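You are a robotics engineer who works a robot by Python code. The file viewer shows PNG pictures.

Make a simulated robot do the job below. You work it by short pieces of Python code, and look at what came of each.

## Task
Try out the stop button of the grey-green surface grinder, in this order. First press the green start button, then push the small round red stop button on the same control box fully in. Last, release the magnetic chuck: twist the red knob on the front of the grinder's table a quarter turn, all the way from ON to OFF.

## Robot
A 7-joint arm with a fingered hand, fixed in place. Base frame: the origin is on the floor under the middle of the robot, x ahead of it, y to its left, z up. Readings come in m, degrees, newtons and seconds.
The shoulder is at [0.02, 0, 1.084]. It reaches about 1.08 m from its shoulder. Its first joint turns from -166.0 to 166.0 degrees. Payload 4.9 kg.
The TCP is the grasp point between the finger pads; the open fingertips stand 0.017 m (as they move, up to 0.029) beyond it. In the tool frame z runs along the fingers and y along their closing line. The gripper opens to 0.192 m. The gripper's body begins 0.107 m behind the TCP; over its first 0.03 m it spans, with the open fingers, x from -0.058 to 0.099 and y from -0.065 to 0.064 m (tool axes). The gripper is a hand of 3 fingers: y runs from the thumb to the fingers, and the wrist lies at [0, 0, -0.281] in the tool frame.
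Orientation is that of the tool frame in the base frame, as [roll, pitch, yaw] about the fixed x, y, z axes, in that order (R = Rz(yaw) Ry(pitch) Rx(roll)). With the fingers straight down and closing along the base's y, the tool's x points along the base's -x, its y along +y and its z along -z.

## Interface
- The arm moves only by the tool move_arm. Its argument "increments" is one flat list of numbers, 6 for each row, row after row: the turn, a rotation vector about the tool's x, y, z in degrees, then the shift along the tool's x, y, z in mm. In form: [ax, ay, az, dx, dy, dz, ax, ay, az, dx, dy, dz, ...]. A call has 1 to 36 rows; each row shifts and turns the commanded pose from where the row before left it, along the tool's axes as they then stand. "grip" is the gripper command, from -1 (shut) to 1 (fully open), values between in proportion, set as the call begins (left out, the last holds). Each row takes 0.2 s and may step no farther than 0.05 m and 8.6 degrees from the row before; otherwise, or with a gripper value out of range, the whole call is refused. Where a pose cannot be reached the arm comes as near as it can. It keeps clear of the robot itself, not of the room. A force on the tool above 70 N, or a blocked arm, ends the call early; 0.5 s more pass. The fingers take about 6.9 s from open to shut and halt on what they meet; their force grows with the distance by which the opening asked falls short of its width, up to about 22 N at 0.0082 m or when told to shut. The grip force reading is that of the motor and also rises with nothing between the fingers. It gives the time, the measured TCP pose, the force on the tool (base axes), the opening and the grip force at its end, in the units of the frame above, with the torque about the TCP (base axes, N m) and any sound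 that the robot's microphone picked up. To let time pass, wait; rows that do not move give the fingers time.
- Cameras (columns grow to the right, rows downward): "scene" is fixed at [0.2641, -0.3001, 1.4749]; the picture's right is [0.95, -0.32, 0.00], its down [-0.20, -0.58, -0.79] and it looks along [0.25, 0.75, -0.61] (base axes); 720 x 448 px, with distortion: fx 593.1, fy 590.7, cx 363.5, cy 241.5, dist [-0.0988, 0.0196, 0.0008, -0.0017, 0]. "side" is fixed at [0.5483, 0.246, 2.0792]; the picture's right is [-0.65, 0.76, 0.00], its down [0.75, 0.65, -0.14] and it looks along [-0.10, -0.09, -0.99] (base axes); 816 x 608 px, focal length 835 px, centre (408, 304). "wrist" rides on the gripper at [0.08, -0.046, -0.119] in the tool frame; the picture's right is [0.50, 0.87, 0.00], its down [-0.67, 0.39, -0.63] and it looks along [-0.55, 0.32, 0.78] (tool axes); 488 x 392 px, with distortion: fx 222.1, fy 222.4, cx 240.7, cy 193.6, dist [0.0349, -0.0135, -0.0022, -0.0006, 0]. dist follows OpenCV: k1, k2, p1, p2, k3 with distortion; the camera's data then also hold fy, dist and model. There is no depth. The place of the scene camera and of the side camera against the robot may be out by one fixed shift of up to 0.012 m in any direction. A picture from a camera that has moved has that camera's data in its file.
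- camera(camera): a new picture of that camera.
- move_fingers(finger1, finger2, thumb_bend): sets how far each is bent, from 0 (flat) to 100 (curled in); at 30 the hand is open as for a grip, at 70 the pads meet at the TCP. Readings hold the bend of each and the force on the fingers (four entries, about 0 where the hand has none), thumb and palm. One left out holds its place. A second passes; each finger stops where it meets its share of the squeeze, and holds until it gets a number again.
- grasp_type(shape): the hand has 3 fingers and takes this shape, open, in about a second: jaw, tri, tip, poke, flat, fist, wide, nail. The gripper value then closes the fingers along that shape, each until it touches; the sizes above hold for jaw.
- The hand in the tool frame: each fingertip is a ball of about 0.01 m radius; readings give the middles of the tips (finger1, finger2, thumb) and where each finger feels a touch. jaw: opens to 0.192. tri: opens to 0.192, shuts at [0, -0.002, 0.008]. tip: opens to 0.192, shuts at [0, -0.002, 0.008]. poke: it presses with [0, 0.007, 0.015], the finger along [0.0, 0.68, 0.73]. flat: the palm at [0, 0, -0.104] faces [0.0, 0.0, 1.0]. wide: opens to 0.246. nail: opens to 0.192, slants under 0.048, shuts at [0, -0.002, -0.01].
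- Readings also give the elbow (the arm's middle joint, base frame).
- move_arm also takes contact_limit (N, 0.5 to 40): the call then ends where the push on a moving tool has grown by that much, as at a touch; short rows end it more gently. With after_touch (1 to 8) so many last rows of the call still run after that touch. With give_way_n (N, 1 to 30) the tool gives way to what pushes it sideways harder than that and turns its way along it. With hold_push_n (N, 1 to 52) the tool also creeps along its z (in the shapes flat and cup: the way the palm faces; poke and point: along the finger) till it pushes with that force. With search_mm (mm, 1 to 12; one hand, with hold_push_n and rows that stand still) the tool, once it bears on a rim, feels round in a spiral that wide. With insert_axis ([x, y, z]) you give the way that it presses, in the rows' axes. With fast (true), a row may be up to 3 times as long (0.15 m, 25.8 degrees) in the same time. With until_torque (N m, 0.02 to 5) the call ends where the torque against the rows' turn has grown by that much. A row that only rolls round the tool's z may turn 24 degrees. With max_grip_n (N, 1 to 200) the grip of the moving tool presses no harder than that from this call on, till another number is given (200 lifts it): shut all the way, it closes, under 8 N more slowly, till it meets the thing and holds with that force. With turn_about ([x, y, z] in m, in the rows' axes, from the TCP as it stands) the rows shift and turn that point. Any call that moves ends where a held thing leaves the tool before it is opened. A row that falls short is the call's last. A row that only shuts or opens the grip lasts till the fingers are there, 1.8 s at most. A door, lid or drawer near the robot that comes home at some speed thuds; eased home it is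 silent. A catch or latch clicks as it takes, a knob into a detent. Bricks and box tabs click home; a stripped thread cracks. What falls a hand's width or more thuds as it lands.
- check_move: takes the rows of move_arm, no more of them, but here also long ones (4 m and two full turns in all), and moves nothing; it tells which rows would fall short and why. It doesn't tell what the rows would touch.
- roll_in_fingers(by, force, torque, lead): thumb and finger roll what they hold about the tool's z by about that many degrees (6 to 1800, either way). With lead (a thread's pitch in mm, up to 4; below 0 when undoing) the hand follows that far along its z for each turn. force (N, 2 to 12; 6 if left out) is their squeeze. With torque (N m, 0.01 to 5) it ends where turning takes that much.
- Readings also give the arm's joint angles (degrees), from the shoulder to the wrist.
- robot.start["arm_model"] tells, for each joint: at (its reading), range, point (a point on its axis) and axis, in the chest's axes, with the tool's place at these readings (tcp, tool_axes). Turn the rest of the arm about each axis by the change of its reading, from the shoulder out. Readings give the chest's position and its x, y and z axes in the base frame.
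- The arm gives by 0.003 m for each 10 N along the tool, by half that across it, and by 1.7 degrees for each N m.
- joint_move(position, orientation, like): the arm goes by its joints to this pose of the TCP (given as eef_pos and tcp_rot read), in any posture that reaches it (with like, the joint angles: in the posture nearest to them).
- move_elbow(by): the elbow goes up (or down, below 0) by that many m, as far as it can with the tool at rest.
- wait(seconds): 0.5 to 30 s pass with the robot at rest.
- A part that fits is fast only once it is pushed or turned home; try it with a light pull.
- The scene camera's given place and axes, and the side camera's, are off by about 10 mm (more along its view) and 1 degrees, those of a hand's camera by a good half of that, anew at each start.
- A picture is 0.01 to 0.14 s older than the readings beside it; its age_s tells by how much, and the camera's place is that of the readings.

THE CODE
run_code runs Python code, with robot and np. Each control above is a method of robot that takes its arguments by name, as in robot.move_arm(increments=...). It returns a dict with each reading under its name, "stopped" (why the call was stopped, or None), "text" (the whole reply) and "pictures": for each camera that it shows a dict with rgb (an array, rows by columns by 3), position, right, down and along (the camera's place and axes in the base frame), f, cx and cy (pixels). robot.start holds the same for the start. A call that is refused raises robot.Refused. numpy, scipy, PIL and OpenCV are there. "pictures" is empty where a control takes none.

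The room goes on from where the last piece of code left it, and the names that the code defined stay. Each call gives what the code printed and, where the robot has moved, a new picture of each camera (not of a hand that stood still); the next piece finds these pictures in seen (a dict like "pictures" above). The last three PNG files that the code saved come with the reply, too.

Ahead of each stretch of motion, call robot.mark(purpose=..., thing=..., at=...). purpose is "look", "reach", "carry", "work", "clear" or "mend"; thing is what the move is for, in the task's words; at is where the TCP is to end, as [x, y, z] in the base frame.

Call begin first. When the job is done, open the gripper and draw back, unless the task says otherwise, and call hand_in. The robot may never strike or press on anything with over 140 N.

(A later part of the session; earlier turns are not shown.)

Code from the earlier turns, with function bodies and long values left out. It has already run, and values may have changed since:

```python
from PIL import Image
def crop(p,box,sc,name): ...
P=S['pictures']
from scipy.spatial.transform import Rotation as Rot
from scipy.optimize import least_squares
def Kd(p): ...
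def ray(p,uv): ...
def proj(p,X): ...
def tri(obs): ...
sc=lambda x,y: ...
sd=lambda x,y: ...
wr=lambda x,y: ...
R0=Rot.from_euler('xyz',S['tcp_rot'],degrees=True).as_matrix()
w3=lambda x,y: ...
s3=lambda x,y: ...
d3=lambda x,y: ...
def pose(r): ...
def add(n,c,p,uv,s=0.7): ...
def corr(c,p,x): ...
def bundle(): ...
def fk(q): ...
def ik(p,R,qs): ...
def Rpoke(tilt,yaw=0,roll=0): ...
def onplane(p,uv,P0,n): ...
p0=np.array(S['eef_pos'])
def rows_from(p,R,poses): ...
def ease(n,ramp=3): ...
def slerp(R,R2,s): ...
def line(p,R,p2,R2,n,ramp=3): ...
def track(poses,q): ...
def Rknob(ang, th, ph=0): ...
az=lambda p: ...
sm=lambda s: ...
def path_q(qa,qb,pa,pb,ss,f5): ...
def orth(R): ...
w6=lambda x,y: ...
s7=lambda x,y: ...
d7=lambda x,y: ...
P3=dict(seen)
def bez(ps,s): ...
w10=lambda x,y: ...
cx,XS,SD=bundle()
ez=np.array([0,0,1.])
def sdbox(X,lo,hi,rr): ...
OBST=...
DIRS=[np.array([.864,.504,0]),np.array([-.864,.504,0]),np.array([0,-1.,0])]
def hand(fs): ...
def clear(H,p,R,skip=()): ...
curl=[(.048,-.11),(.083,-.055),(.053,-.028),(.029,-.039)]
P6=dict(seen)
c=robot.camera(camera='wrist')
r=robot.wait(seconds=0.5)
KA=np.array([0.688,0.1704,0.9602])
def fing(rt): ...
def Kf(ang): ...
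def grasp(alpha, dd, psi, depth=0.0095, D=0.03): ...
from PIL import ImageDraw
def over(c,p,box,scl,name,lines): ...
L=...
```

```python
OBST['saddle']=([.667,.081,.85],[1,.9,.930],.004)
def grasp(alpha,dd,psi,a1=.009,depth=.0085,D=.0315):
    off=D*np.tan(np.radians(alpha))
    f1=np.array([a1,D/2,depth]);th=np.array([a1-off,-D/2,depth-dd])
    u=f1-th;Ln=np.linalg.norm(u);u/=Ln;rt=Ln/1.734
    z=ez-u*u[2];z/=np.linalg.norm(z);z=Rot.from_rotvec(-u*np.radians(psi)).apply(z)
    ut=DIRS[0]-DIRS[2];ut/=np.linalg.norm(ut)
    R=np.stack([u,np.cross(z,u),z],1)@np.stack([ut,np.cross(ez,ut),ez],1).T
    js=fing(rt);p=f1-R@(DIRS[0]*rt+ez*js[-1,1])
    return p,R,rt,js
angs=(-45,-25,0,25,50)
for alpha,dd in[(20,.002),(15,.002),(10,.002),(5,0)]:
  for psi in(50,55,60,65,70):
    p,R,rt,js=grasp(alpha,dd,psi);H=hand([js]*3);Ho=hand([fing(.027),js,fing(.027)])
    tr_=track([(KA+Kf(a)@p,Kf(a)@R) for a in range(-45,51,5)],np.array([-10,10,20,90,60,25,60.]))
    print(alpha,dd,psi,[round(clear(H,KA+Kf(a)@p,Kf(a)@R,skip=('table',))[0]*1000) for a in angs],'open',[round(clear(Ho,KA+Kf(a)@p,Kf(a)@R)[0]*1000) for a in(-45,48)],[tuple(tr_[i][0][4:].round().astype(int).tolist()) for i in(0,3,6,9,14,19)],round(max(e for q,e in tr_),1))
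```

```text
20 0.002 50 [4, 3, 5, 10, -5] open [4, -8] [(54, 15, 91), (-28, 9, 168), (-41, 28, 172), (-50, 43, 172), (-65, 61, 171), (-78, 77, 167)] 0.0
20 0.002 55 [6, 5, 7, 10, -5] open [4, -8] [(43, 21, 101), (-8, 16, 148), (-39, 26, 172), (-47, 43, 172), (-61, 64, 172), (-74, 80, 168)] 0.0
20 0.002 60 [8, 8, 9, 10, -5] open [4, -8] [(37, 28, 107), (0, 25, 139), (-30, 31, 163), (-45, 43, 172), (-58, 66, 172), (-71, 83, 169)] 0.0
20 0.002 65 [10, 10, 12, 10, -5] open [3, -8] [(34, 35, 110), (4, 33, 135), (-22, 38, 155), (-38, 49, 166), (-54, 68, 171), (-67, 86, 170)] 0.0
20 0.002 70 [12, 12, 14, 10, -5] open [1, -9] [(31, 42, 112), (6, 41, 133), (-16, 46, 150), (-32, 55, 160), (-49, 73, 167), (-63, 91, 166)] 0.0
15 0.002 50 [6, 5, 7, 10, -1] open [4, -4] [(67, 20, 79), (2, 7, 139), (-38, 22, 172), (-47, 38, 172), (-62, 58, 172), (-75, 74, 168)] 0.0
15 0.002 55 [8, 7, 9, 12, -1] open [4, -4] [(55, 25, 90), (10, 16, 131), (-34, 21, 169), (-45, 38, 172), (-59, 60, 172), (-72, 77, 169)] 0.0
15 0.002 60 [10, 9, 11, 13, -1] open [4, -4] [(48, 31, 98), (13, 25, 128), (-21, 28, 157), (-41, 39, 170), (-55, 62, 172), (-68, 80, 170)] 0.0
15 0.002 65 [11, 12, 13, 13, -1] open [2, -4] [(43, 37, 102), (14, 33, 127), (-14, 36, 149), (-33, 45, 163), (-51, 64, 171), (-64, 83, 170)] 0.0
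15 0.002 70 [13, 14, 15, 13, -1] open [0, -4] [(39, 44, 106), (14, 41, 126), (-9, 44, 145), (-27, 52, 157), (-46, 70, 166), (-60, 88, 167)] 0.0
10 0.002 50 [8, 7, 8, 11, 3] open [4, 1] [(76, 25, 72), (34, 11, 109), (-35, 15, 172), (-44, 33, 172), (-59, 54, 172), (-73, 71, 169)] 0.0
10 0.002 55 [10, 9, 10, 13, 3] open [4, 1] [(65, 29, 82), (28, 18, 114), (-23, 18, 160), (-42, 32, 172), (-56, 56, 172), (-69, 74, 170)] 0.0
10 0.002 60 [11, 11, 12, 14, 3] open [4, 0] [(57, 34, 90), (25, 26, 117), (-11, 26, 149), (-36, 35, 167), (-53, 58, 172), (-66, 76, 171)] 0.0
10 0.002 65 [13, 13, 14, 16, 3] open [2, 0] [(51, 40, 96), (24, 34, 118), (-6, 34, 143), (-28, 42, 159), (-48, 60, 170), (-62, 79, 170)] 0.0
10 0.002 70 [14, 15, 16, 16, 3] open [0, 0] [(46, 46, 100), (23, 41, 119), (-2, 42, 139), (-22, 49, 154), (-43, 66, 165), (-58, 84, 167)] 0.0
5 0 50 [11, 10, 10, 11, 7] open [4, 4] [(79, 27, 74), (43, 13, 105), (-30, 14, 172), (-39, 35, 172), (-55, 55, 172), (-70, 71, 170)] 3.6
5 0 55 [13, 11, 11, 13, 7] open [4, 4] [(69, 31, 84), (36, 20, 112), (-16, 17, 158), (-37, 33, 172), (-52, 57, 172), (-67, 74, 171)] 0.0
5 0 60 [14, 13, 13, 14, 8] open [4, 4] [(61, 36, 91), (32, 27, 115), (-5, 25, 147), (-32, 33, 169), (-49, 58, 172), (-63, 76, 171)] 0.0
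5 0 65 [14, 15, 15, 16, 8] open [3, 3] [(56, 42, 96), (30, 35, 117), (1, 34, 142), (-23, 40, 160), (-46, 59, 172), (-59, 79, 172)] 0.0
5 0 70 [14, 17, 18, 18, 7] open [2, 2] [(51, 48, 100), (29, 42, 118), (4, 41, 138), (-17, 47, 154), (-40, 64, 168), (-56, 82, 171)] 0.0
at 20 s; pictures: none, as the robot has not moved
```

```python
def grasp(alpha,dd,psi,pair=(1,0),a1=.007,depth=.008,D=.0315):
    off=D*np.tan(np.radians(alpha))
    f1=np.array([a1,D/2,depth]);th=np.array([a1-off,-D/2,depth-dd])
    u=f1-th;Ln=np.linalg.norm(u);u/=Ln;rt=Ln/1.73
    z=ez-u*u[2];z/=np.linalg.norm(z);z=Rot.from_rotvec(-u*np.radians(psi)).apply(z)
    ut=DIRS[pair[0]]-DIRS[pair[1]];ut/=np.linalg.norm(ut)
    R=np.stack([u,np.cross(z,u),z],1)@np.stack([ut,np.cross(ez,ut),ez],1).T
    js=fing(rt);p=f1-R@(DIRS[pair[0]]*rt+ez*js[-1,1])
    return p,R,rt,js
for pair,j7 in[((1,0),-40),((2,1),-150)]:
  for alpha,dd in[(0,0),(4,0)]:
    for psi in(52,57,62):
        p,R,rt,js=grasp(alpha,dd,psi,pair);H=hand([js]*3);Ho=hand([fing(.024)]*3)
        tr_=track([(KA+Kf(a)@p,Kf(a)@R) for a in range(-45,51,5)],np.array([-10,10,20,90,60,25,j7]))
        print(pair,alpha,psi,[clear(H,KA+Kf(a)@p,Kf(a)@R) for a in (-45,0,45,55)],'\n    open',[clear(Ho,KA+Kf(a)@p,Kf(a)@R) for a in(-45,48)],[tuple(tr_[i][0][4:].round().astype(int).tolist()) for i in(0,3,6,9,14,19)],round(max(e for q,e in tr_),1))
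```

```text
(1, 0) 0 52 [(0.0101, 'table', 'f0l2'), (0.0094, 'saddle', 'f2l2'), (0.0101, 'table', 'f0l2'), (-0.0035, 'box', 'cam')] 
    open [(0.0065, 'table', 'f0l2'), (0.0065, 'table', 'f0l2')] [(81, 33, -46), (54, 19, -24), (-8, 11, 33), (-47, 20, 65), (-64, 43, 70), (-73, 64, 66)] 0.0
(1, 0) 0 57 [(0.0101, 'table', 'f0l2'), (0.0101, 'table', 'f0l2'), (0.0101, 'table', 'f0l2'), (0.0019, 'box', 'cam')] 
    open [(0.0065, 'table', 'f0l2'), (0.0065, 'table', 'f0l2')] [(72, 37, -38), (46, 26, -17), (4, 20, 20), (-32, 26, 50), (-55, 46, 63), (-66, 67, 62)] 0.0
(1, 0) 0 62 [(0.0083, 'table', 'f1l1'), (0.0084, 'table', 'f0l1'), (0.0083, 'table', 'f0l1'), (0.0068, 'saddle', 'f0l1')] 
    open [(0.0061, 'table', 'f1l1'), (0.0061, 'table', 'f0l1')] [(66, 42, -32), (42, 32, -13), (9, 28, 15), (-21, 33, 40), (-47, 51, 56), (-61, 71, 58)] 0.0
(1, 0) 4 52 [(0.0101, 'table', 'f0l2'), (0.0084, 'saddle', 'f2l2'), (0.0077, 'box', 'cam'), (-0.0111, 'box', 'cam')] 
    open [(0.0065, 'table', 'f0l2'), (0.0019, 'box', 'cam')] [(76, 29, -42), (42, 16, -14), (-25, 12, 48), (-51, 24, 67), (-65, 46, 70), (-74, 67, 65)] 0.0
(1, 0) 4 57 [(0.0101, 'table', 'f0l2'), (0.0101, 'table', 'f0l2'), (0.0101, 'table', 'f0l2'), (-0.0068, 'box', 'cam')] 
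    open [(0.0065, 'table', 'f0l2'), (0.0061, 'saddle', 'f0l1')] [(67, 34, -34), (37, 23, -9), (-8, 20, 31), (-38, 28, 55), (-57, 49, 63), (-68, 70, 62)] 0.0
(1, 0) 4 62 [(0.0083, 'table', 'f1l1'), (0.0083, 'table', 'f0l1'), (0.0083, 'table', 'f0l1'), (-0.0008, 'box', 'cam')] 
    open [(0.0061, 'table', 'f1l1'), (0.006, 'saddle', 'f0l1')] [(60, 39, -28), (33, 30, -6), (0, 28, 23), (-27, 35, 44), (-50, 54, 57), (-63, 74, 57)] 0.0
(2, 1) 0 52 [(0.0101, 'table', 'f1l2'), (0.0095, 'saddle', 'f0l2'), (0.0101, 'table', 'f1l2'), (0.0064, 'saddle', 'f1l1')] 
    open [(0.0065, 'table', 'f1l2'), (0.0065, 'table', 'f1l2')] [(80, 33, -165), (54, 19, -144), (-8, 11, -87), (-47, 20, -55), (-63, 43, -50), (-72, 64, -54)] 0.0
(2, 1) 0 57 [(0.0101, 'table', 'f1l2'), (0.0101, 'table', 'f1l2'), (0.0101, 'table', 'f1l2'), (0.0066, 'saddle', 'f1l1')] 
    open [(0.0065, 'table', 'f1l2'), (0.0065, 'table', 'f1l2')] [(72, 37, -158), (46, 26, -137), (4, 20, -99), (-32, 26, -70), (-55, 46, -57), (-66, 67, -58)] 0.0
(2, 1) 0 62 [(0.0084, 'table', 'f2l1'), (0.0085, 'table', 'f1l1'), (0.0084, 'table', 'f1l1'), (0.0066, 'saddle', 'f1l1')] 
    open [(0.0062, 'table', 'f2l1'), (0.0062, 'table', 'f1l1')] [(66, 42, -152), (41, 32, -132), (9, 28, -104), (-21, 33, -80), (-47, 51, -64), (-61, 71, -62)] 0.0
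(2, 1) 4 52 [(0.0101, 'table', 'f1l2'), (0.0084, 'saddle', 'f0l2'), (0.0101, 'table', 'f1l2'), (0.0033, 'saddle', 'f1l1')] 
    open [(0.0066, 'table', 'f1l2'), (0.0058, 'saddle', 'f1l1')] [(75, 29, -162), (42, 16, -133), (-25, 12, -72), (-51, 24, -53), (-65, 46, -50), (-74, 67, -55)] 0.0
(2, 1) 4 57 [(0.0101, 'table', 'f1l2'), (0.0101, 'table', 'f1l2'), (0.0101, 'table', 'f1l2'), (0.0034, 'saddle', 'f1l1')] 
    open [(0.0066, 'table', 'f1l2'), (0.0059, 'saddle', 'f1l1')] [(67, 34, -154), (37, 23, -128), (-8, 20, -89), (-38, 29, -65), (-57, 50, -57), (-68, 70, -58)] 0.0
(2, 1) 4 62 [(0.0084, 'table', 'f2l1'), (0.0084, 'table', 'f1l1'), (0.0084, 'table', 'f1l1'), (0.0034, 'saddle', 'f1l1')] 
    open [(0.0063, 'table', 'f2l1'), (0.0058, 'saddle', 'f1l1')] [(60, 39, -148), (33, 30, -126), (0, 28, -97), (-27, 35, -76), (-49, 54, -63), (-63, 74, -63)] 0.0
at 20 s; pictures: none, as the robot has not moved
```

```python
gp,gR,rt,js=grasp(0,0,59,(1,0))
GP,GR=KA+Kf(-45)@gp,Kf(-45)@gR
print(GP,GR,rt)
pg=GP-GR[:,2]*.04
CP,CR=pose(r);qc=np.array(r['joint angles'])
qb,e=ik(pg,GR,np.array([-10,5,20,100,70,35,-35.]));print(qb,e)
def path_q2(qa,qb,pf,ss):
    out=[];qs=[]
    for s in ss:
        q=qa+(qb-qa)*s;tgt=pf(s);qn=q.copy()
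        def f(x):
            q[:4]=x;return np.concatenate([(fk(q)[0]-tgt)*1000,(x-qn[:4])*.01])
        q[:4]=least_squares(f,qn[:4]).x
        out.append((tgt,orth(fk(q)[1])));qs.append(q.copy())
    return out,qs
poses,qs=path_q2(qc,qb,lambda s:bez([CP,CP+[.005,-.005,.10],pg+[-.07,0,.055],pg],s),ease(20,3))
poses[-1]=(pg,GR)
HS=[hand([fing(.03)]*3),hand([curl,curl,fing(.06)]),hand([fing(.012),fing(.012),fing(.1)])]
for (p,R),qq,(q,e) in zip(poses,qs,track(poses,qc)): print(p.round(3),R[:,2].round(2),q.round(),[clear(H,p,R)[0] for H in HS])
inc=rows_from(CP,CR,poses)
a=np.array(inc).reshape(-1,6);print(np.linalg.norm(a[:,:3],axis=1).round(1),np.linalg.norm(a[:,3:],axis=1).round())
ext=rows_from(pg,GR,[(GP,GR)]+[(KA+Kf(a)@gp,Kf(a)@gR) for a in np.linspace(-45,53,15)[1:]])
print(robot.check_move(increments=inc+ext)['text'])
```

```text
[0.6824 0.162  0.9686] [[ 0.      0.8572  0.515 ]
 [ 0.7071 -0.3642  0.6061]
 [ 0.7071  0.3642 -0.6061]] 0.018208092485549134
[  0.7561   9.5099  18.3866  93.6599  67.7022  41.495  -34.805 ] 0.0004703046131548404
[0.513 0.172 0.929] [ 0.82  0.29 -0.5 ] [-32. -17.  34. 131.  23. -30.  47.] [0.0294, 0.0586, 0.0347]
[0.513 0.172 0.938] [ 0.82  0.29 -0.5 ] [-32. -18.  32. 132.  24. -28.  45.] [0.0286, 0.0586, 0.0363]
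[0.515 0.171 0.95 ] [ 0.81  0.28 -0.51] [-32. -19.  30. 132.  26. -25.  41.] [0.0293, 0.0573, 0.039]
[0.519 0.169 0.964] [ 0.81  0.28 -0.52] [-31. -19.  27. 133.  29. -21.  37.] [0.0333, 0.0558, 0.0445]
[0.524 0.167 0.977] [ 0.8   0.28 -0.53] [-29. -19.  24. 132.  31. -17.  33.] [0.039, 0.0553, 0.0507]
[0.53  0.165 0.988] [ 0.79  0.28 -0.55] [-28. -18.  21. 132.  32. -13.  29.] [0.0454, 0.0556, 0.057]
[0.537 0.162 0.998] [ 0.77  0.28 -0.57] [-26. -17.  18. 131.  33.  -9.  26.] [0.0516, 0.0561, 0.0629]
[0.544 0.159 1.006] [ 0.76  0.29 -0.58] [-24. -16.  17. 130.  32.  -5.  25.] [0.0574, 0.0567, 0.0682]
[0.553 0.156 1.012] [ 0.74  0.3  -0.6 ] [-23. -19.  22. 125.  29.  -1.  26.] [0.0627, 0.057, 0.0706]
[0.563 0.153 1.017] [ 0.72  0.32 -0.61] [-20. -24.  31. 116.  33.   5.  19.] [0.0655, 0.0571, 0.068]
[0.573 0.151 1.02 ] [ 0.7   0.34 -0.63] [-18. -25.  36. 110.  38.  10.  13.] [0.0672, 0.0567, 0.0649]
[0.584 0.148 1.022] [ 0.68  0.36 -0.64] [-15. -25.  39. 105.  42.  15.   6.] [0.0684, 0.0558, 0.0612]
[0.595 0.145 1.022] [ 0.66  0.39 -0.65] [-12. -23.  41. 100.  45.  19.   1.] [0.0686, 0.0546, 0.0568]
[0.607 0.143 1.02 ] [ 0.63  0.42 -0.65] [-10. -21.  43.  96.  49.  24.  -5.] [0.0673, 0.053, 0.0516]
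[0.619 0.141 1.017] [ 0.61  0.45 -0.65] [ -7. -19.  44.  91.  52.  28. -10.] [0.0637, 0.0505, 0.0456]
[0.631 0.14  1.012] [ 0.58  0.49 -0.65] [ -5. -16.  45.  87.  55.  32. -15.] [0.0538, 0.0465, 0.0388]
[0.643 0.138 1.006] [ 0.55  0.54 -0.64] [ -3. -12.  47.  82.  58.  37. -21.] [0.0438, 0.0408, 0.0313]
[0.652 0.138 1.   ] [ 0.53  0.57 -0.62] [ -1.  -9.  47.  79.  61.  40. -24.] [0.0337, 0.0354, 0.0256]
[0.659 0.138 0.995] [ 0.52  0.59 -0.61] [ -0.  -7.  48.  76.  62.  42. -27.] [0.027, 0.0313, 0.0214]
[0.662 0.138 0.993] [ 0.52  0.61 -0.61] [  0.  -6.  48.  75.  63.  43. -28.] [0.0237, 0.029, 0.0192]
[0.6 0.8 1.2 1.5 1.5 1.5 1.6 1.6 1.8 1.9 2.  2.2 2.3 2.5 2.7 2.9 3.2 2.5
 1.8 0.9] [ 4.  8. 12. 15. 14. 13. 12. 12. 11. 11. 11. 11. 12. 12. 13. 13. 14. 11.
  8.  4.]
every row is in reach
fingertips at the last pose, as now bent (base frame): [[0.672, 0.202, 0.975], [0.674, 0.19, 0.988], [0.655, 0.154, 0.95]]
at 20 s; pictures: scene, wrist, side
```

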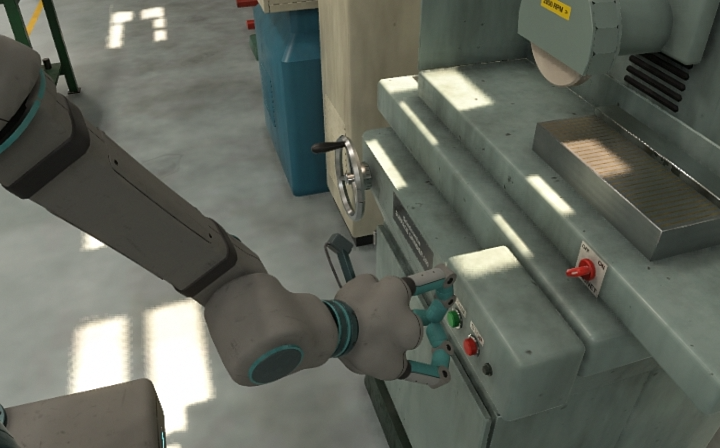

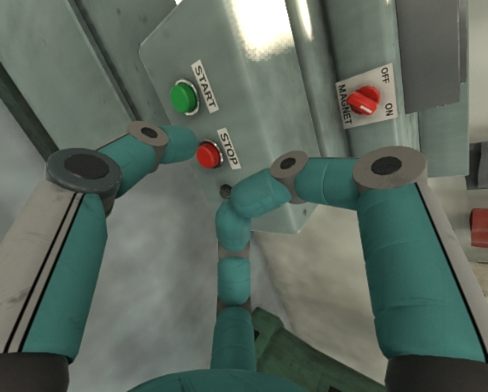

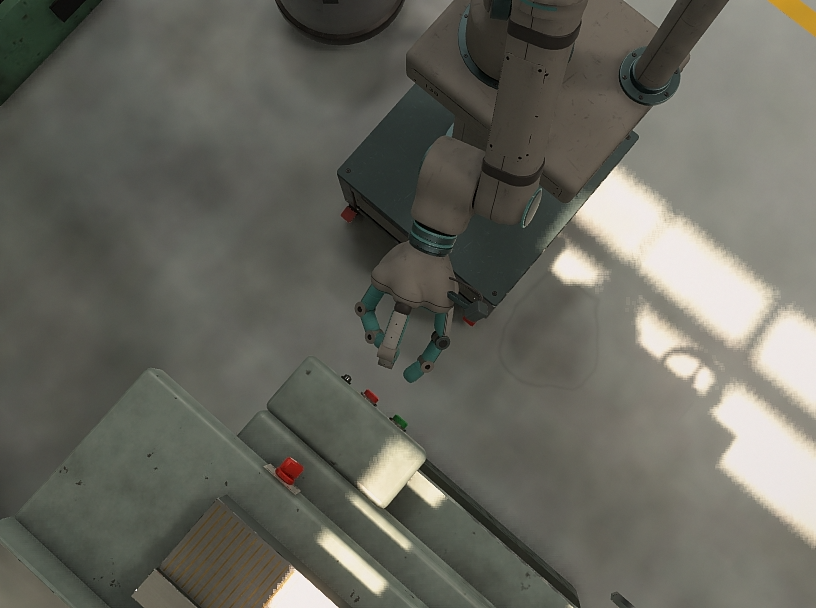

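```python
robot.mark(purpose="reach",thing="red knob of the magnetic chuck",at=[float(v) for v in pg])
r=robot.move_arm(increments=inc)
print(r['text'],pg)
```

```text
time: 24.6
eef_pos: [0.6601, 0.1376, 0.9918]
tcp_rot: [149.1, -45.1, 90.1]
wrist_force: [0.0, -1.5, -0.3]
wrist_torque: [0.01, 0.02, -0.01]
grip_width: 0.0354
grasp_force: 0.0
shape: fingers
bend: [62.0, 62.0, 62.0]
finger forces: [0.0, 0.1, 0.0, 0.0, 0.1, 0.1]
fingertips: [[0.0252, 0.0146, 0.0081], [-0.0247, 0.0153, 0.0075], [-0.0009, -0.0289, 0.0073]]
joint angles: [-0.2, -14.8, 63.9, 64.1, 59.7, 44.6, -23.4]
elbow: [0.1368, -0.0012, 1.3479]
joints allow a turn about the tool's z of: [200.0, -160.0]
chest position: [0.0013, -0.0001, 1.0838]
chest axes: [[1.0, -0.0004, -0.0001], [0.0004, 1.0, 0.0], [0.0001, 0.0, 1.0]] [0.6618 0.1378 0.9928]
at 25 s; pictures: scene, wrist, side
```

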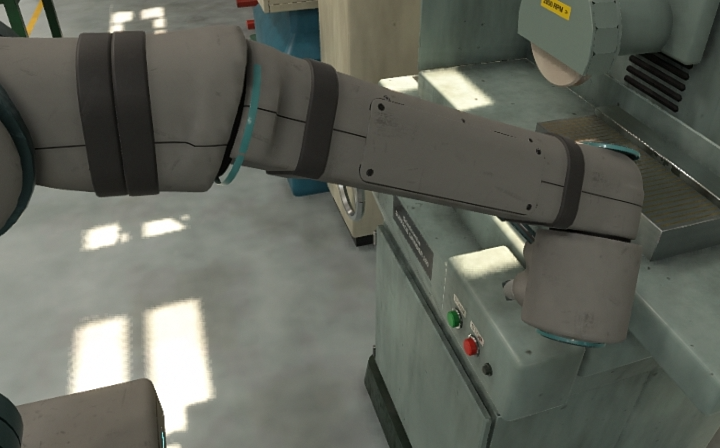

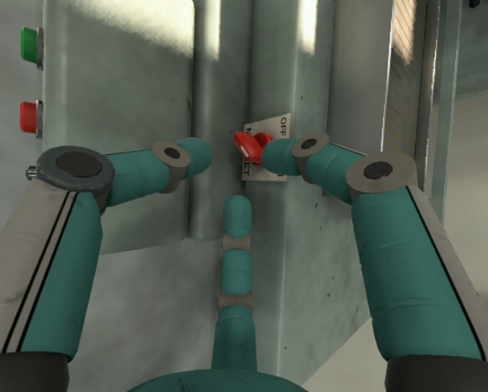

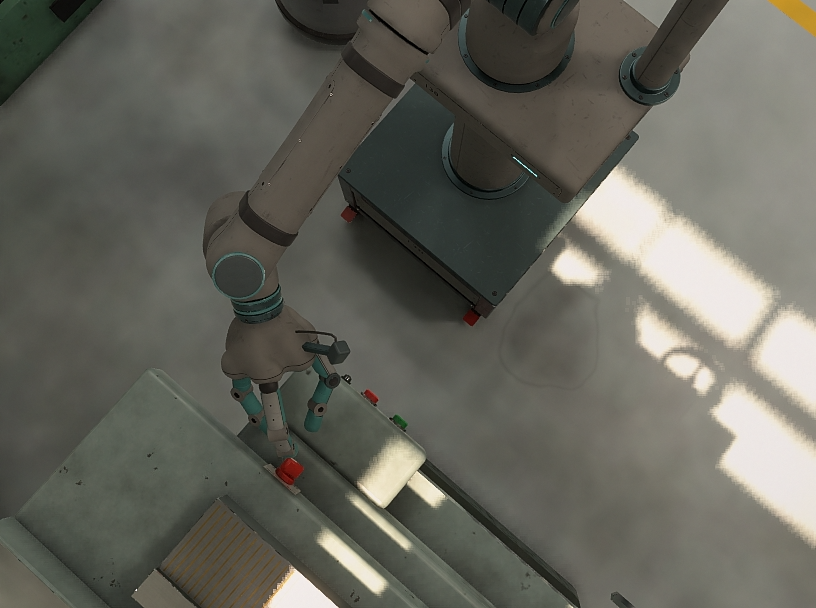

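```python
P7=dict(seen);r7=r;p7,R7=pose(r)
pw7=corr('wrist',P7['wrist'],cx)
def blade_lines(a):
    K=Kf(a);L=[]
    c=[[.0145,.0048],[.0145,-.0048],[-.0145,-.0048],[-.0145,.0048]]
    for i in range(4):
        L.append((KA+K@(c[i]+[0]),KA+K@(c[(i+1)%4]+[0]),'yellow'));L.append((KA+K@(c[i]+[0]),KA+K@(c[i]+[.021]),'cyan'))
    return L
PL=[(XS['plateON'],XS['plateOFF'],'blue'),(XS['plateON'],XS['plateBR'],'blue')]
over('wrist',P7['wrist'],(150,100,340,240),7,'a.png',blade_lines(-45)+PL)
crop(P7['side'],(210,310,370,500),6,'b.png')
for i,uvs in[(0,[(374,170),(309,143)]),(2,[(78,164),(172,153)])]:
    u=R7@DIRS[i];n=np.cross(u,R7[:,2]);n*=np.sign(n@(pw7['position']-p7))
    for uv,w in zip(uvs,(.0135,.012)):
        X=onplane(pw7,uv,p7+n*w,n)-p7;print(i,X@u,X@R7[:,2])
for t in r['fingertips']:
    X=p7+R7@np.array(t);print(X,(proj(pw7,X)+.5-(150,100))*7,(proj(corr('side',P7['side'],cx),X)+.5-(210,310))*6)
X=p7+R7@np.array([.085,-.049,-.125]);print('cam',X,(proj(corr('side',P7['side'],cx),X)+.5-(210,310))*6)
```

```text
0 0.06387695096682108 -0.05231781400632581
0 0.049729953847043894 -0.015947397551511987
2 0.06553094517885961 -0.05143019065459021
2 0.040930058817901696 -0.018889844841683837
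[0.6768 0.155  1.01  ] [874.7852 392.1475] [469.5225 835.94  ]
[0.6771 0.1192 0.9753] [608.2607 751.9239] [369.3087 722.4446]
[0.639  0.1519 0.9763] [310.1251 401.5652] [596.879  686.8839]
cam [0.5539 0.1393 1.11  ] [754.1421 312.2056]
at 25 s; pictures: a.png, b.png
```

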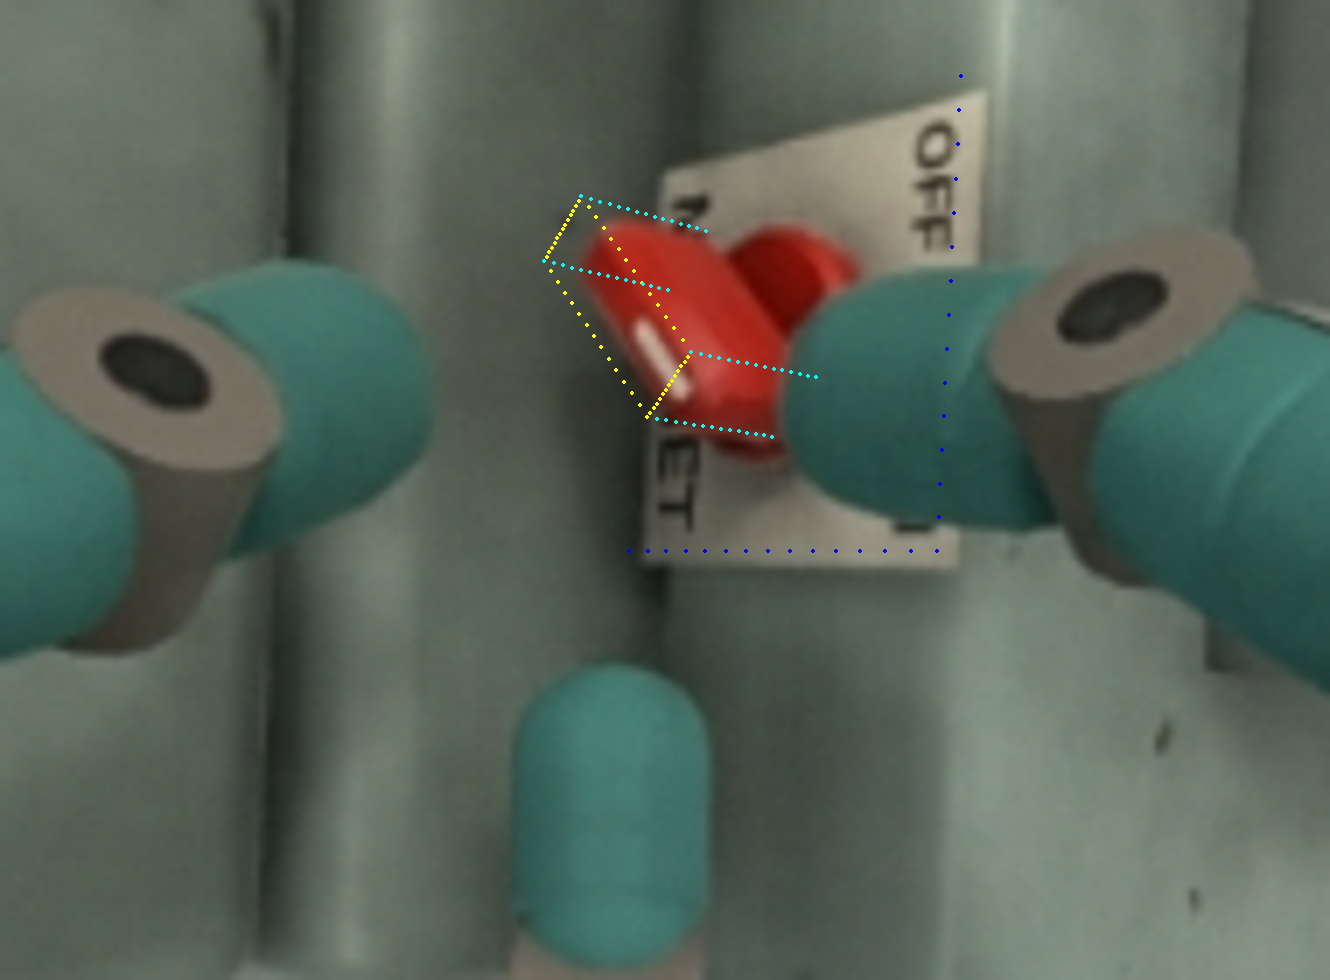

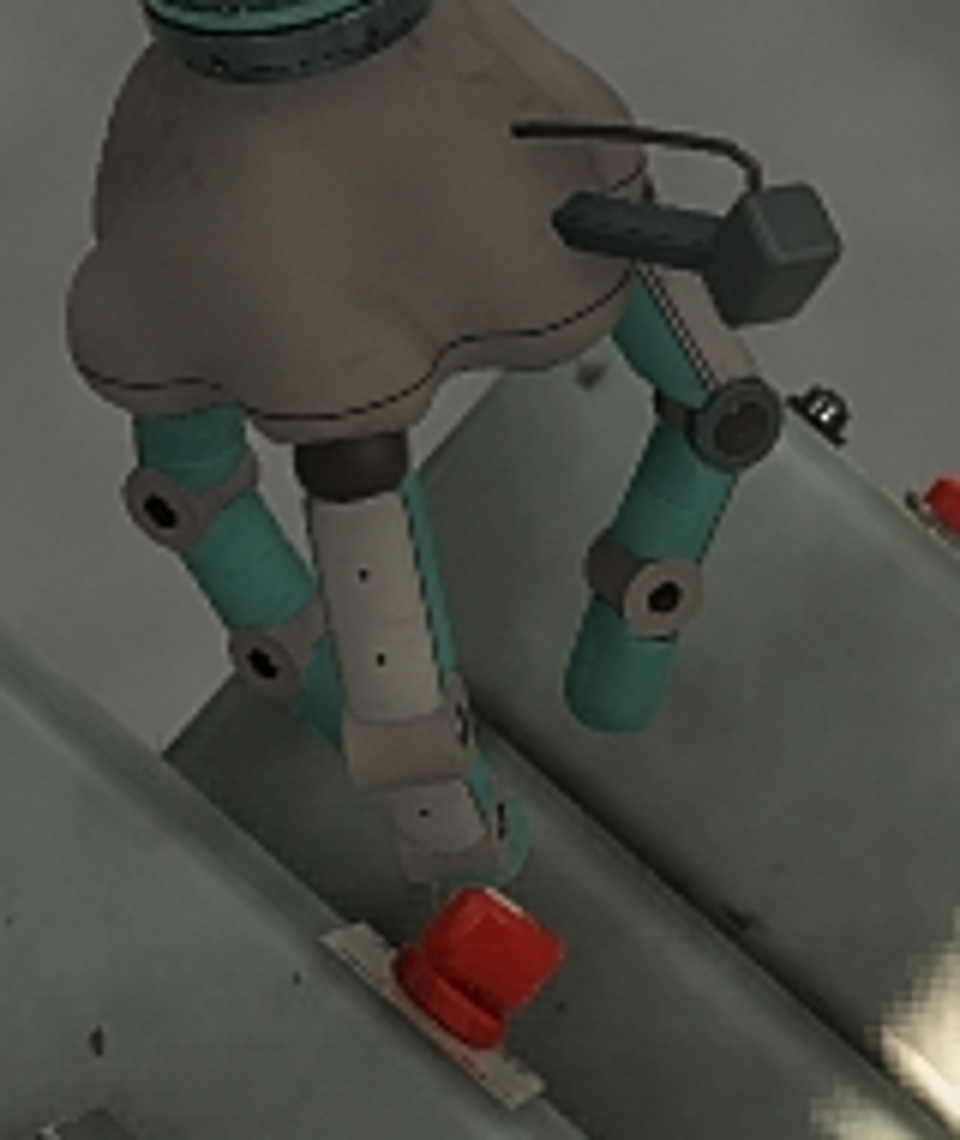

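```python
w7=lambda x,y:np.array((150+x/7-.5,100+y/7-.5))
BL=XS['plateOFF']+XS['plateBR']-XS['plateON']
ob=[(XS['plateOFF'],w7(987,90)),(BL,w7(663,172)),(XS['plateBR'],w7(642,566)),(XS['plateON'],w7(958,569)),(XS['knobmark'],w7(663,361))]
ps7=corr('side',P7['side'],cx);Xt=p7+R7@np.array(r['fingertips'][2])
print('camera pos from readings',p7+R7@[.08,-.046,-.119],P7['wrist']['position'], 'start',R0.T@(P['wrist']['position']-p0),R7.T@(P7['wrist']['position']-p7))
f=lambda d:np.concatenate([proj(pw7,X+d)-uv for X,uv in ob])
s=least_squares(f,np.zeros(3));print(s.x*1000,s.fun.round(2))
print('green',proj(pw7,XS['green']+s.x),proj(pw7,XS['red']+s.x))
print('thumb in side',(proj(ps7,Xt-s.x)+.5-(210,310))*6)
DK=s.x.copy()
def fing(rt):
    k=[.01,.029,.106]
    I=lambda v:np.interp(rt,k,v)
    return np.array([[.046,-.111],[I([.054,.0645,.086]),I([-.049,-.052,-.057])],[I([.030,.046,.100]),I([-.015,-.017,-.019])],[rt,.008]])
for psi in(55,59,63):
  for a1,depth in[(.007,.008),(.008,.007)]:
    p,R,rt,js=grasp(0,0,psi,(1,0),a1,depth);H=hand([js,js,fing(.022)])
    print(psi,a1,[clear(H,KA+Kf(a)@p,Kf(a)@R) for a in (-45,0,45,55)])
    for ro in(.024,.029): print('    open',ro,[clear(hand([fing(ro)]*3),KA+Kf(a)@p,Kf(a)@R,sk) for a in(-45,48) for sk in((),('table',))])
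```

```text
camera pos from readings [0.5595 0.1383 1.1039] [0.5594 0.138  1.1044] start [ 0.0794 -0.0456 -0.1184] [ 0.0802 -0.0458 -0.1196]
[ 0.5911 -2.027   3.1048] [-0.24 -0.19 -0.08  0.44  0.59 -0.02  0.41 -0.09 -0.57 -0.07]
green [20.9527 42.6002] [ 20.7379 116.3508]
thumb in side [607.3806 690.7707]
55 0.007 [(0.01, 'table', 'f0l2'), (0.0083, 'saddle', 'f2l2'), (0.01, 'table', 'f0l2'), (-0.002, 'box', 'cam')]
    open 0.024 [(0.0076, 'table', 'f0l2'), (0.0107, 'saddle', 'f1l2'), (0.0076, 'table', 'f0l2'), (0.0096, 'saddle', 'f0l2')]
    open 0.029 [(0.0055, 'table', 'f0l2'), (0.0086, 'saddle', 'f1l2'), (0.0055, 'table', 'f0l2'), (0.0074, 'saddle', 'f0l2')]
55 0.008 [(0.011, 'table', 'f0l2'), (0.0094, 'saddle', 'f2l2'), (0.011, 'table', 'f0l2'), (-0.0014, 'box', 'cam')]
    open 0.024 [(0.0086, 'table', 'f0l2'), (0.0114, 'saddle', 'f1l2'), (0.0086, 'table', 'f0l2'), (0.0103, 'saddle', 'f0l2')]
    open 0.029 [(0.0065, 'table', 'f0l2'), (0.0093, 'saddle', 'f1l2'), (0.0065, 'table', 'f0l2'), (0.008, 'saddle', 'f0l2')]
59 0.007 [(0.01, 'table', 'f0l2'), (0.01, 'table', 'f0l2'), (0.01, 'table', 'f0l2'), (0.0028, 'box', 'cam')]
    open 0.024 [(0.0075, 'table', 'f0l2'), (0.0105, 'saddle', 'f1l2'), (0.0075, 'table', 'f0l2'), (0.0095, 'saddle', 'f0l2')]
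    open 0.029 [(0.0053, 'table', 'f0l2'), (0.0084, 'saddle', 'f1l2'), (0.0053, 'table', 'f0l2'), (0.0072, 'saddle', 'f0l2')]
59 0.008 [(0.011, 'table', 'f0l2'), (0.011, 'table', 'f0l2'), (0.011, 'table', 'f0l2'), (0.0034, 'box', 'cam')]
    open 0.024 [(0.0085, 'table', 'f0l2'), (0.0112, 'saddle', 'f1l2'), (0.0085, 'table', 'f0l2'), (0.0102, 'saddle', 'f0l2')]
    open 0.029 [(0.0063, 'table', 'f0l2'), (0.0091, 'saddle', 'f1l2'), (0.0063, 'table', 'f0l2'), (0.0078, 'saddle', 'f0l2')]
63 0.007 [(0.01, 'table', 'f0l2'), (0.01, 'table', 'f0l2'), (0.01, 'table', 'f0l2'), (0.0082, 'box', 'cam')]
    open 0.024 [(0.0074, 'table', 'f0l2'), (0.0104, 'saddle', 'f1l2'), (0.0074, 'table', 'f0l2'), (0.0094, 'saddle', 'f0l2')]
    open 0.029 [(0.0052, 'table', 'f0l2'), (0.0082, 'saddle', 'f1l2'), (0.0052, 'table', 'f0l2'), (0.0069, 'saddle', 'f0l2')]
63 0.008 [(0.011, 'table', 'f0l2'), (0.011, 'table', 'f0l2'), (0.011, 'table', 'f0l2'), (0.009, 'box', 'cam')]
    open 0.024 [(0.0084, 'table', 'f0l2'), (0.0111, 'saddle', 'f1l2'), (0.0084, 'table', 'f0l2'), (0.01, 'saddle', 'f0l2')]
    open 0.029 [(0.0062, 'table', 'f0l2'), (0.0089, 'saddle', 'f1l2'), (0.0062, 'table', 'f0l2'), (0.0076, 'saddle', 'f0l2')]
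at 25 s; pictures: none, as the robot has not moved
```

```python
DK=np.array([.001,-.002,.0025]);KB=KA+DK
gp,gR,rt,js=grasp(0,0,61,(1,0),.007,.0075)
GP,GR=KB+Kf(-45)@gp,Kf(-45)@gR
CP,CR=pose(r)
poses=line(CP,CR,GP,GR,10,1)
H=hand([fing(.029)]*3)
for p,R in poses:
    T=[Kf(-45).T@(p+R@np.array(t)-KB) for t in r['fingertips']]
    print(clear(H,p-DK,R),[round(float(sdbox(t,[-.0145,-.005,0],[.0145,.005,.021],.002))-.011,4) for t in T])
print(np.array(T))
robot.mark(purpose="reach",thing="red knob of the magnetic chuck",at=[float(v) for v in GP])
r=robot.move_arm(increments=rows_from(CP,CR,poses),contact_limit=6)
print(r['text'],GP,Rot.from_matrix(GR).as_euler('xyz',degrees=True))
```

```text
(0.0289, 'table', 'f1l2') [0.0248, 0.0262, 0.0381]
(0.0261, 'table', 'f1l2') [0.0212, 0.0226, 0.0351]
(0.0234, 'table', 'f1l2') [0.018, 0.0193, 0.0324]
(0.0207, 'table', 'f1l2') [0.0151, 0.0162, 0.0297]
(0.018, 'table', 'f1l2') [0.0127, 0.0137, 0.0271]
(0.0153, 'table', 'f1l2') [0.0109, 0.0117, 0.0244]
(0.0125, 'table', 'f1l2') [0.0098, 0.0102, 0.0218]
(0.0098, 'table', 'f1l2') [0.0091, 0.0092, 0.0191]
(0.0071, 'table', 'f1l2') [0.0091, 0.0088, 0.0165]
(0.0057, 'table', 'f0l2') [0.0092, 0.0087, 0.0151]
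[[ 0.0095 -0.0252  0.0123]
 [ 0.0104  0.0247  0.0126]
 [-0.0108  0.0009 -0.0261]]
time: 27.0
eef_pos: [0.6855, 0.1626, 0.9711]
tcp_rot: [150.5, -45.2, 90.3]
wrist_force: [0.2, -0.1, -1.0]
wrist_torque: [0.0, 0.02, 0.0]
grip_width: 0.0354
grasp_force: 0.2
shape: fingers
bend: [62.0, 62.0, 62.0]
finger forces: [0.0, 0.0, 0.1, 0.0, 0.0, 0.1]
fingertips: [[0.0252, 0.0146, 0.0081], [-0.0247, 0.0153, 0.0075], [-0.0009, -0.0289, 0.0073]]
joint angles: [-2.4, -7.0, 62.8, 58.2, 59.7, 44.0, -22.4]
elbow: [0.1702, 0.007, 1.3314]
joints allow a turn about the tool's z of: [200.0, -160.0]
chest position: [0.0013, -0.0001, 1.0838]
chest axes: [[1.0, -0.0004, -0.0001], [0.0004, 1.0, 0.0], [0.0001, 0.0, 1.0]] [0.6846 0.1616 0.9694] [151. -45.  90.]
at 27 s; pictures: scene, wrist, side
```

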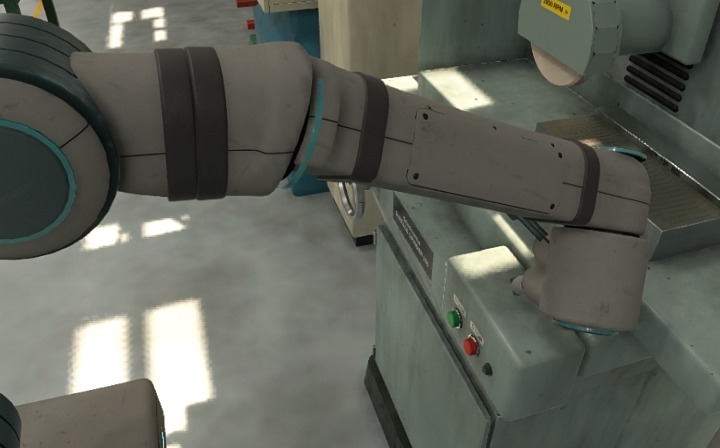

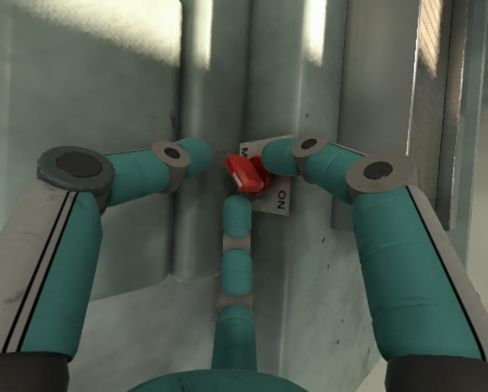

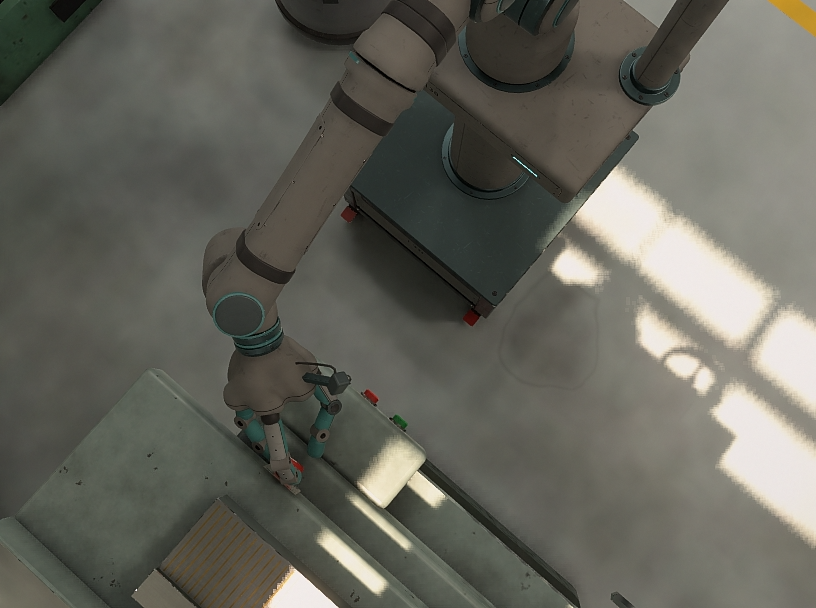

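```python
P8=dict(seen);r8=r;p8,R8=pose(r)
sh=lambda L,d:[(a+d,b+d,c) for a,b,c in L]
over('wrist',P8['wrist'],(180,115,320,235),8,'a.png',sh(blade_lines(-45)+PL+[(BL,XS['plateBR'],'blue')],DK))
crop(P8['side'],(230,390,350,510),8,'b.png')
print(R8.T@(P8['wrist']['position']-p8))
for t in r['fingertips']:
    X=p8+R8@np.array(t);print(Kf(-45).T@(X-KB),(proj(corr('wrist',P8['wrist'],cx),X)+.5-(180,115))*8,(proj(ps7,X-DK)+.5-(230,390))*8)
```

```text
[ 0.0793 -0.0453 -0.1192]
[ 0.0102 -0.0271  0.0131] [758.1756 318.8601] [514.0984 698.0514]
[0.0109 0.0228 0.0136] [453.3521 734.8016] [380.8481 542.5789]
[-0.0105 -0.0009 -0.0251] [108.7227 332.0314] [677.7022 489.9773]
at 27 s; pictures: a.png, b.png
```

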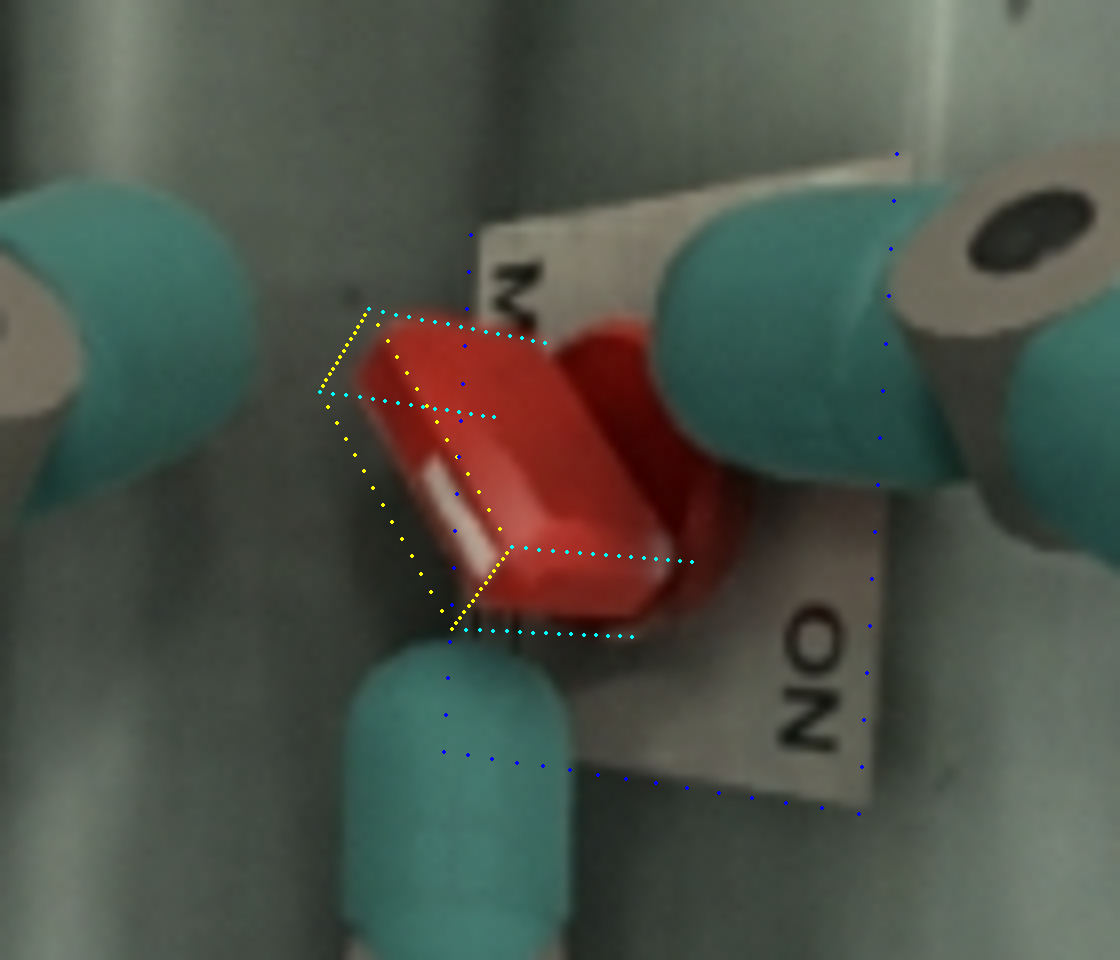

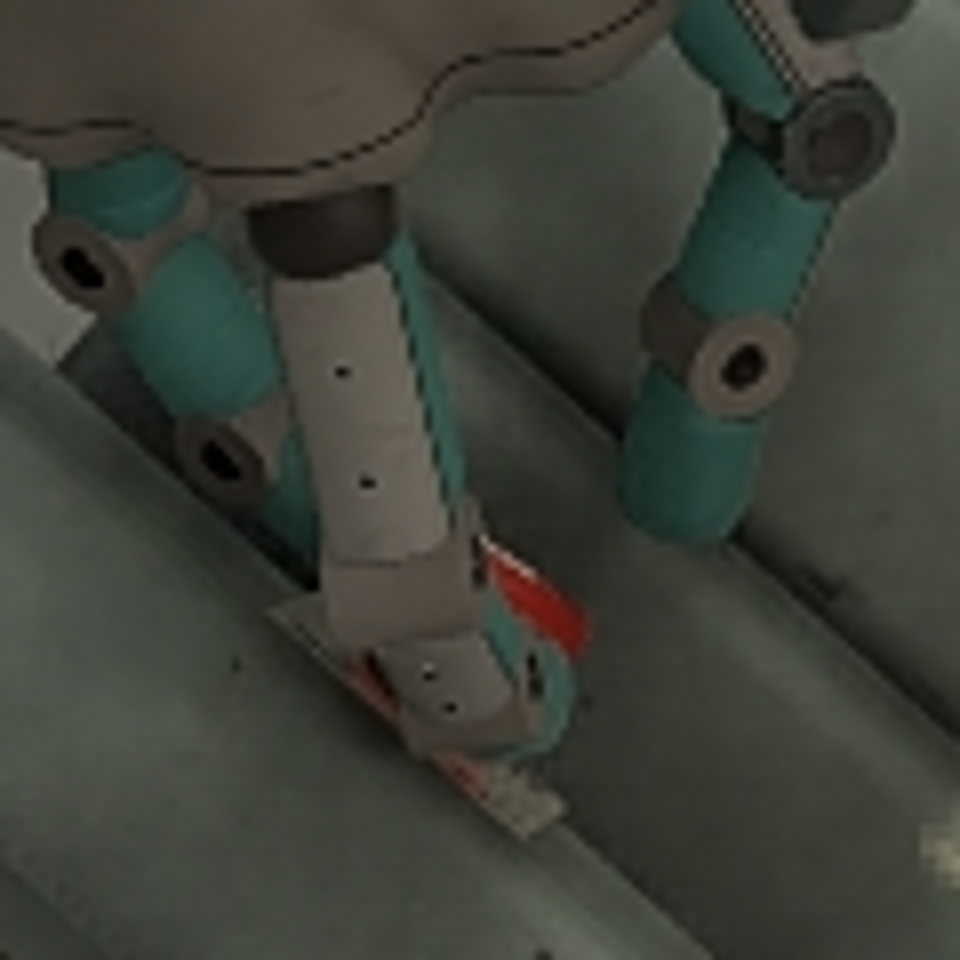

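```python
r=robot.move_fingers(finger1=70,finger2=70)
print(r['text'])
if min(r['finger forces'][:2])<4:
    r=robot.wait(seconds=0.6);print(r['text'])
p,R=pose(r)
for t in r['fingertips']: print(Kf(-45).T@(p+R@np.array(t)-KB))
```

```text
time: 28.3
eef_pos: [0.6867, 0.1608, 0.9729]
tcp_rot: [150.3, -45.2, 90.3]
wrist_force: [1.2, -2.9, 2.1]
mean force: [0.5, -0.75, -0.05]
wrist_torque: [-0.01, -0.05, -0.04]
grip_width: 0.0212
grasp_force: 4.3
shape: fingers
bend: [68.0, 66.0, 62.0]
finger forces: [4.2, 5.0, 0.0, 0.0, 0.1, 0.0]
fingertips: [[0.0125, 0.0061, 0.011], [-0.0143, 0.0066, 0.0111], [-0.0009, -0.0289, 0.0073]]
touch: [[0.004, 0.0058, 0.01], [-0.0062, 0.0069, 0.0114], -]
joint angles: [-2.3, -7.2, 62.7, 58.3, 59.7, 43.9, -22.4]
elbow: [0.1679, 0.0065, 1.3337]
chest position: [0.0012, -0.0001, 1.0838]
chest axes: [[1.0, -0.0004, 0.0], [0.0004, 1.0, 0.0], [0.0, 0.0, 1.0]]
[ 0.0061 -0.0144  0.0084]
[0.0061 0.0124 0.009 ]
[-0.008  -0.0009 -0.0239]
at 28 s; pictures: scene, wrist, side
```

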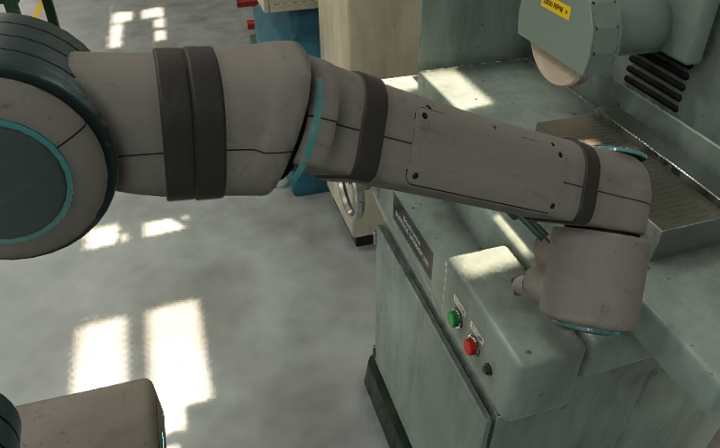

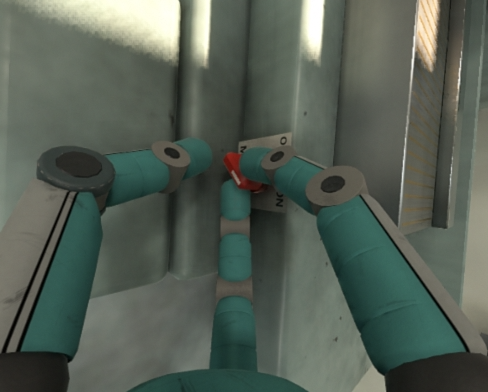

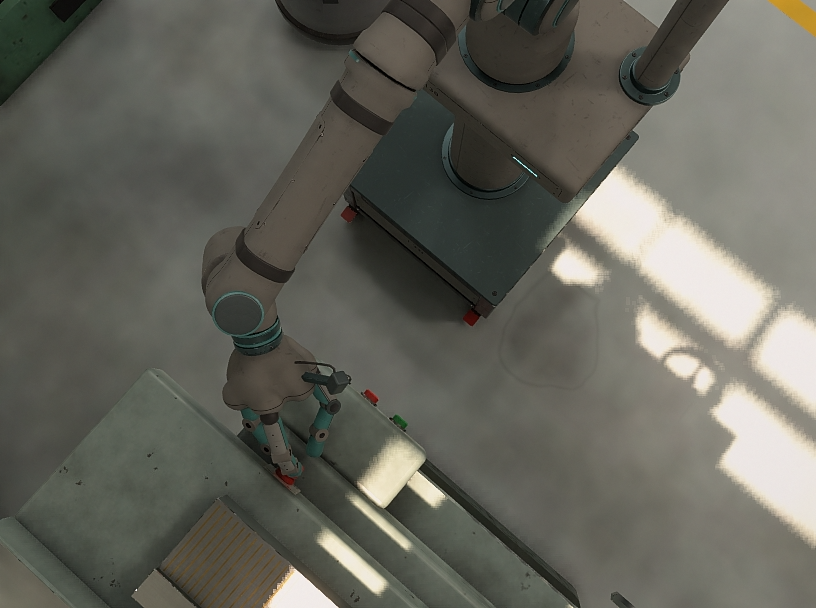

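```python
KB2=KB+Kf(-45)@[0,-.001,0]
def turn(p,R,C,a):
    Q=Rot.from_euler('x',-a,degrees=True).as_matrix();return C+Q@(p-C),Q@R
poses=[turn(p8,R8,KB2,50*s) for s in ease(11,1)]
inc=rows_from(p8,R8,poses)
full=rows_from(p8,R8,[turn(p8,R8,KB2,98*s) for s in ease(20,1)])
c=robot.check_move(increments=full);print(c['text'])
assert c['text'].startswith('every row')
robot.mark(purpose="work",thing="red knob of the magnetic chuck",at=[float(v) for v in turn(p8,R8,KB2,90)[0]])
r=robot.move_arm(increments=inc,contact_limit=16)
print(r['text'])
p,R=pose(r);print(poses[-1][0])
for t in r['fingertips']: print(Kf(5).T@(p+R@np.array(t)-KB2))
```

```text
every row is in reach
fingertips at the last pose, as now bent (base frame): [[0.695, 0.179, 0.956], [0.696, 0.162, 0.977], [0.663, 0.16, 0.957]]
time: 31.0
eef_pos: [0.686, 0.1693, 0.9751]
tcp_rot: [150.9, 4.7, 90.2]
wrist_force: [3.3, 1.1, 0.7]
wrist_torque: [0.02, -0.03, 0.0]
grip_width: 0.0212
grasp_force: 5.1
shape: fingers
bend: [68.0, 66.0, 62.0]
finger forces: [5.7, 5.1, 0.0, 0.0, 0.0, 0.1]
fingertips: [[0.0125, 0.0049, 0.008], [-0.0151, 0.006, 0.0112], [-0.0009, -0.0289, 0.0073]]
touch: [[0.0056, 0.0045, 0.01], [-0.0069, 0.0073, 0.0094], -]
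joint angles: [-26.1, -3.4, 53.3, 67.2, -25.2, 40.8, 40.7]
elbow: [0.1572, 0.0693, 1.3491]
joints allow a turn about the tool's z of: [130.0, -210.0]
chest position: [0.0013, 0.0, 1.0838]
chest axes: [[1.0, -0.0004, -0.0001], [0.0004, 1.0, 0.0], [0.0001, 0.0, 1.0]]
[0.6855 0.1708 0.9733]
[ 0.0071 -0.0117  0.0051]
[0.0047 0.0159 0.0077]
[-0.0088  0.0017 -0.0247]
at 31 s; pictures: scene, wrist, side
```

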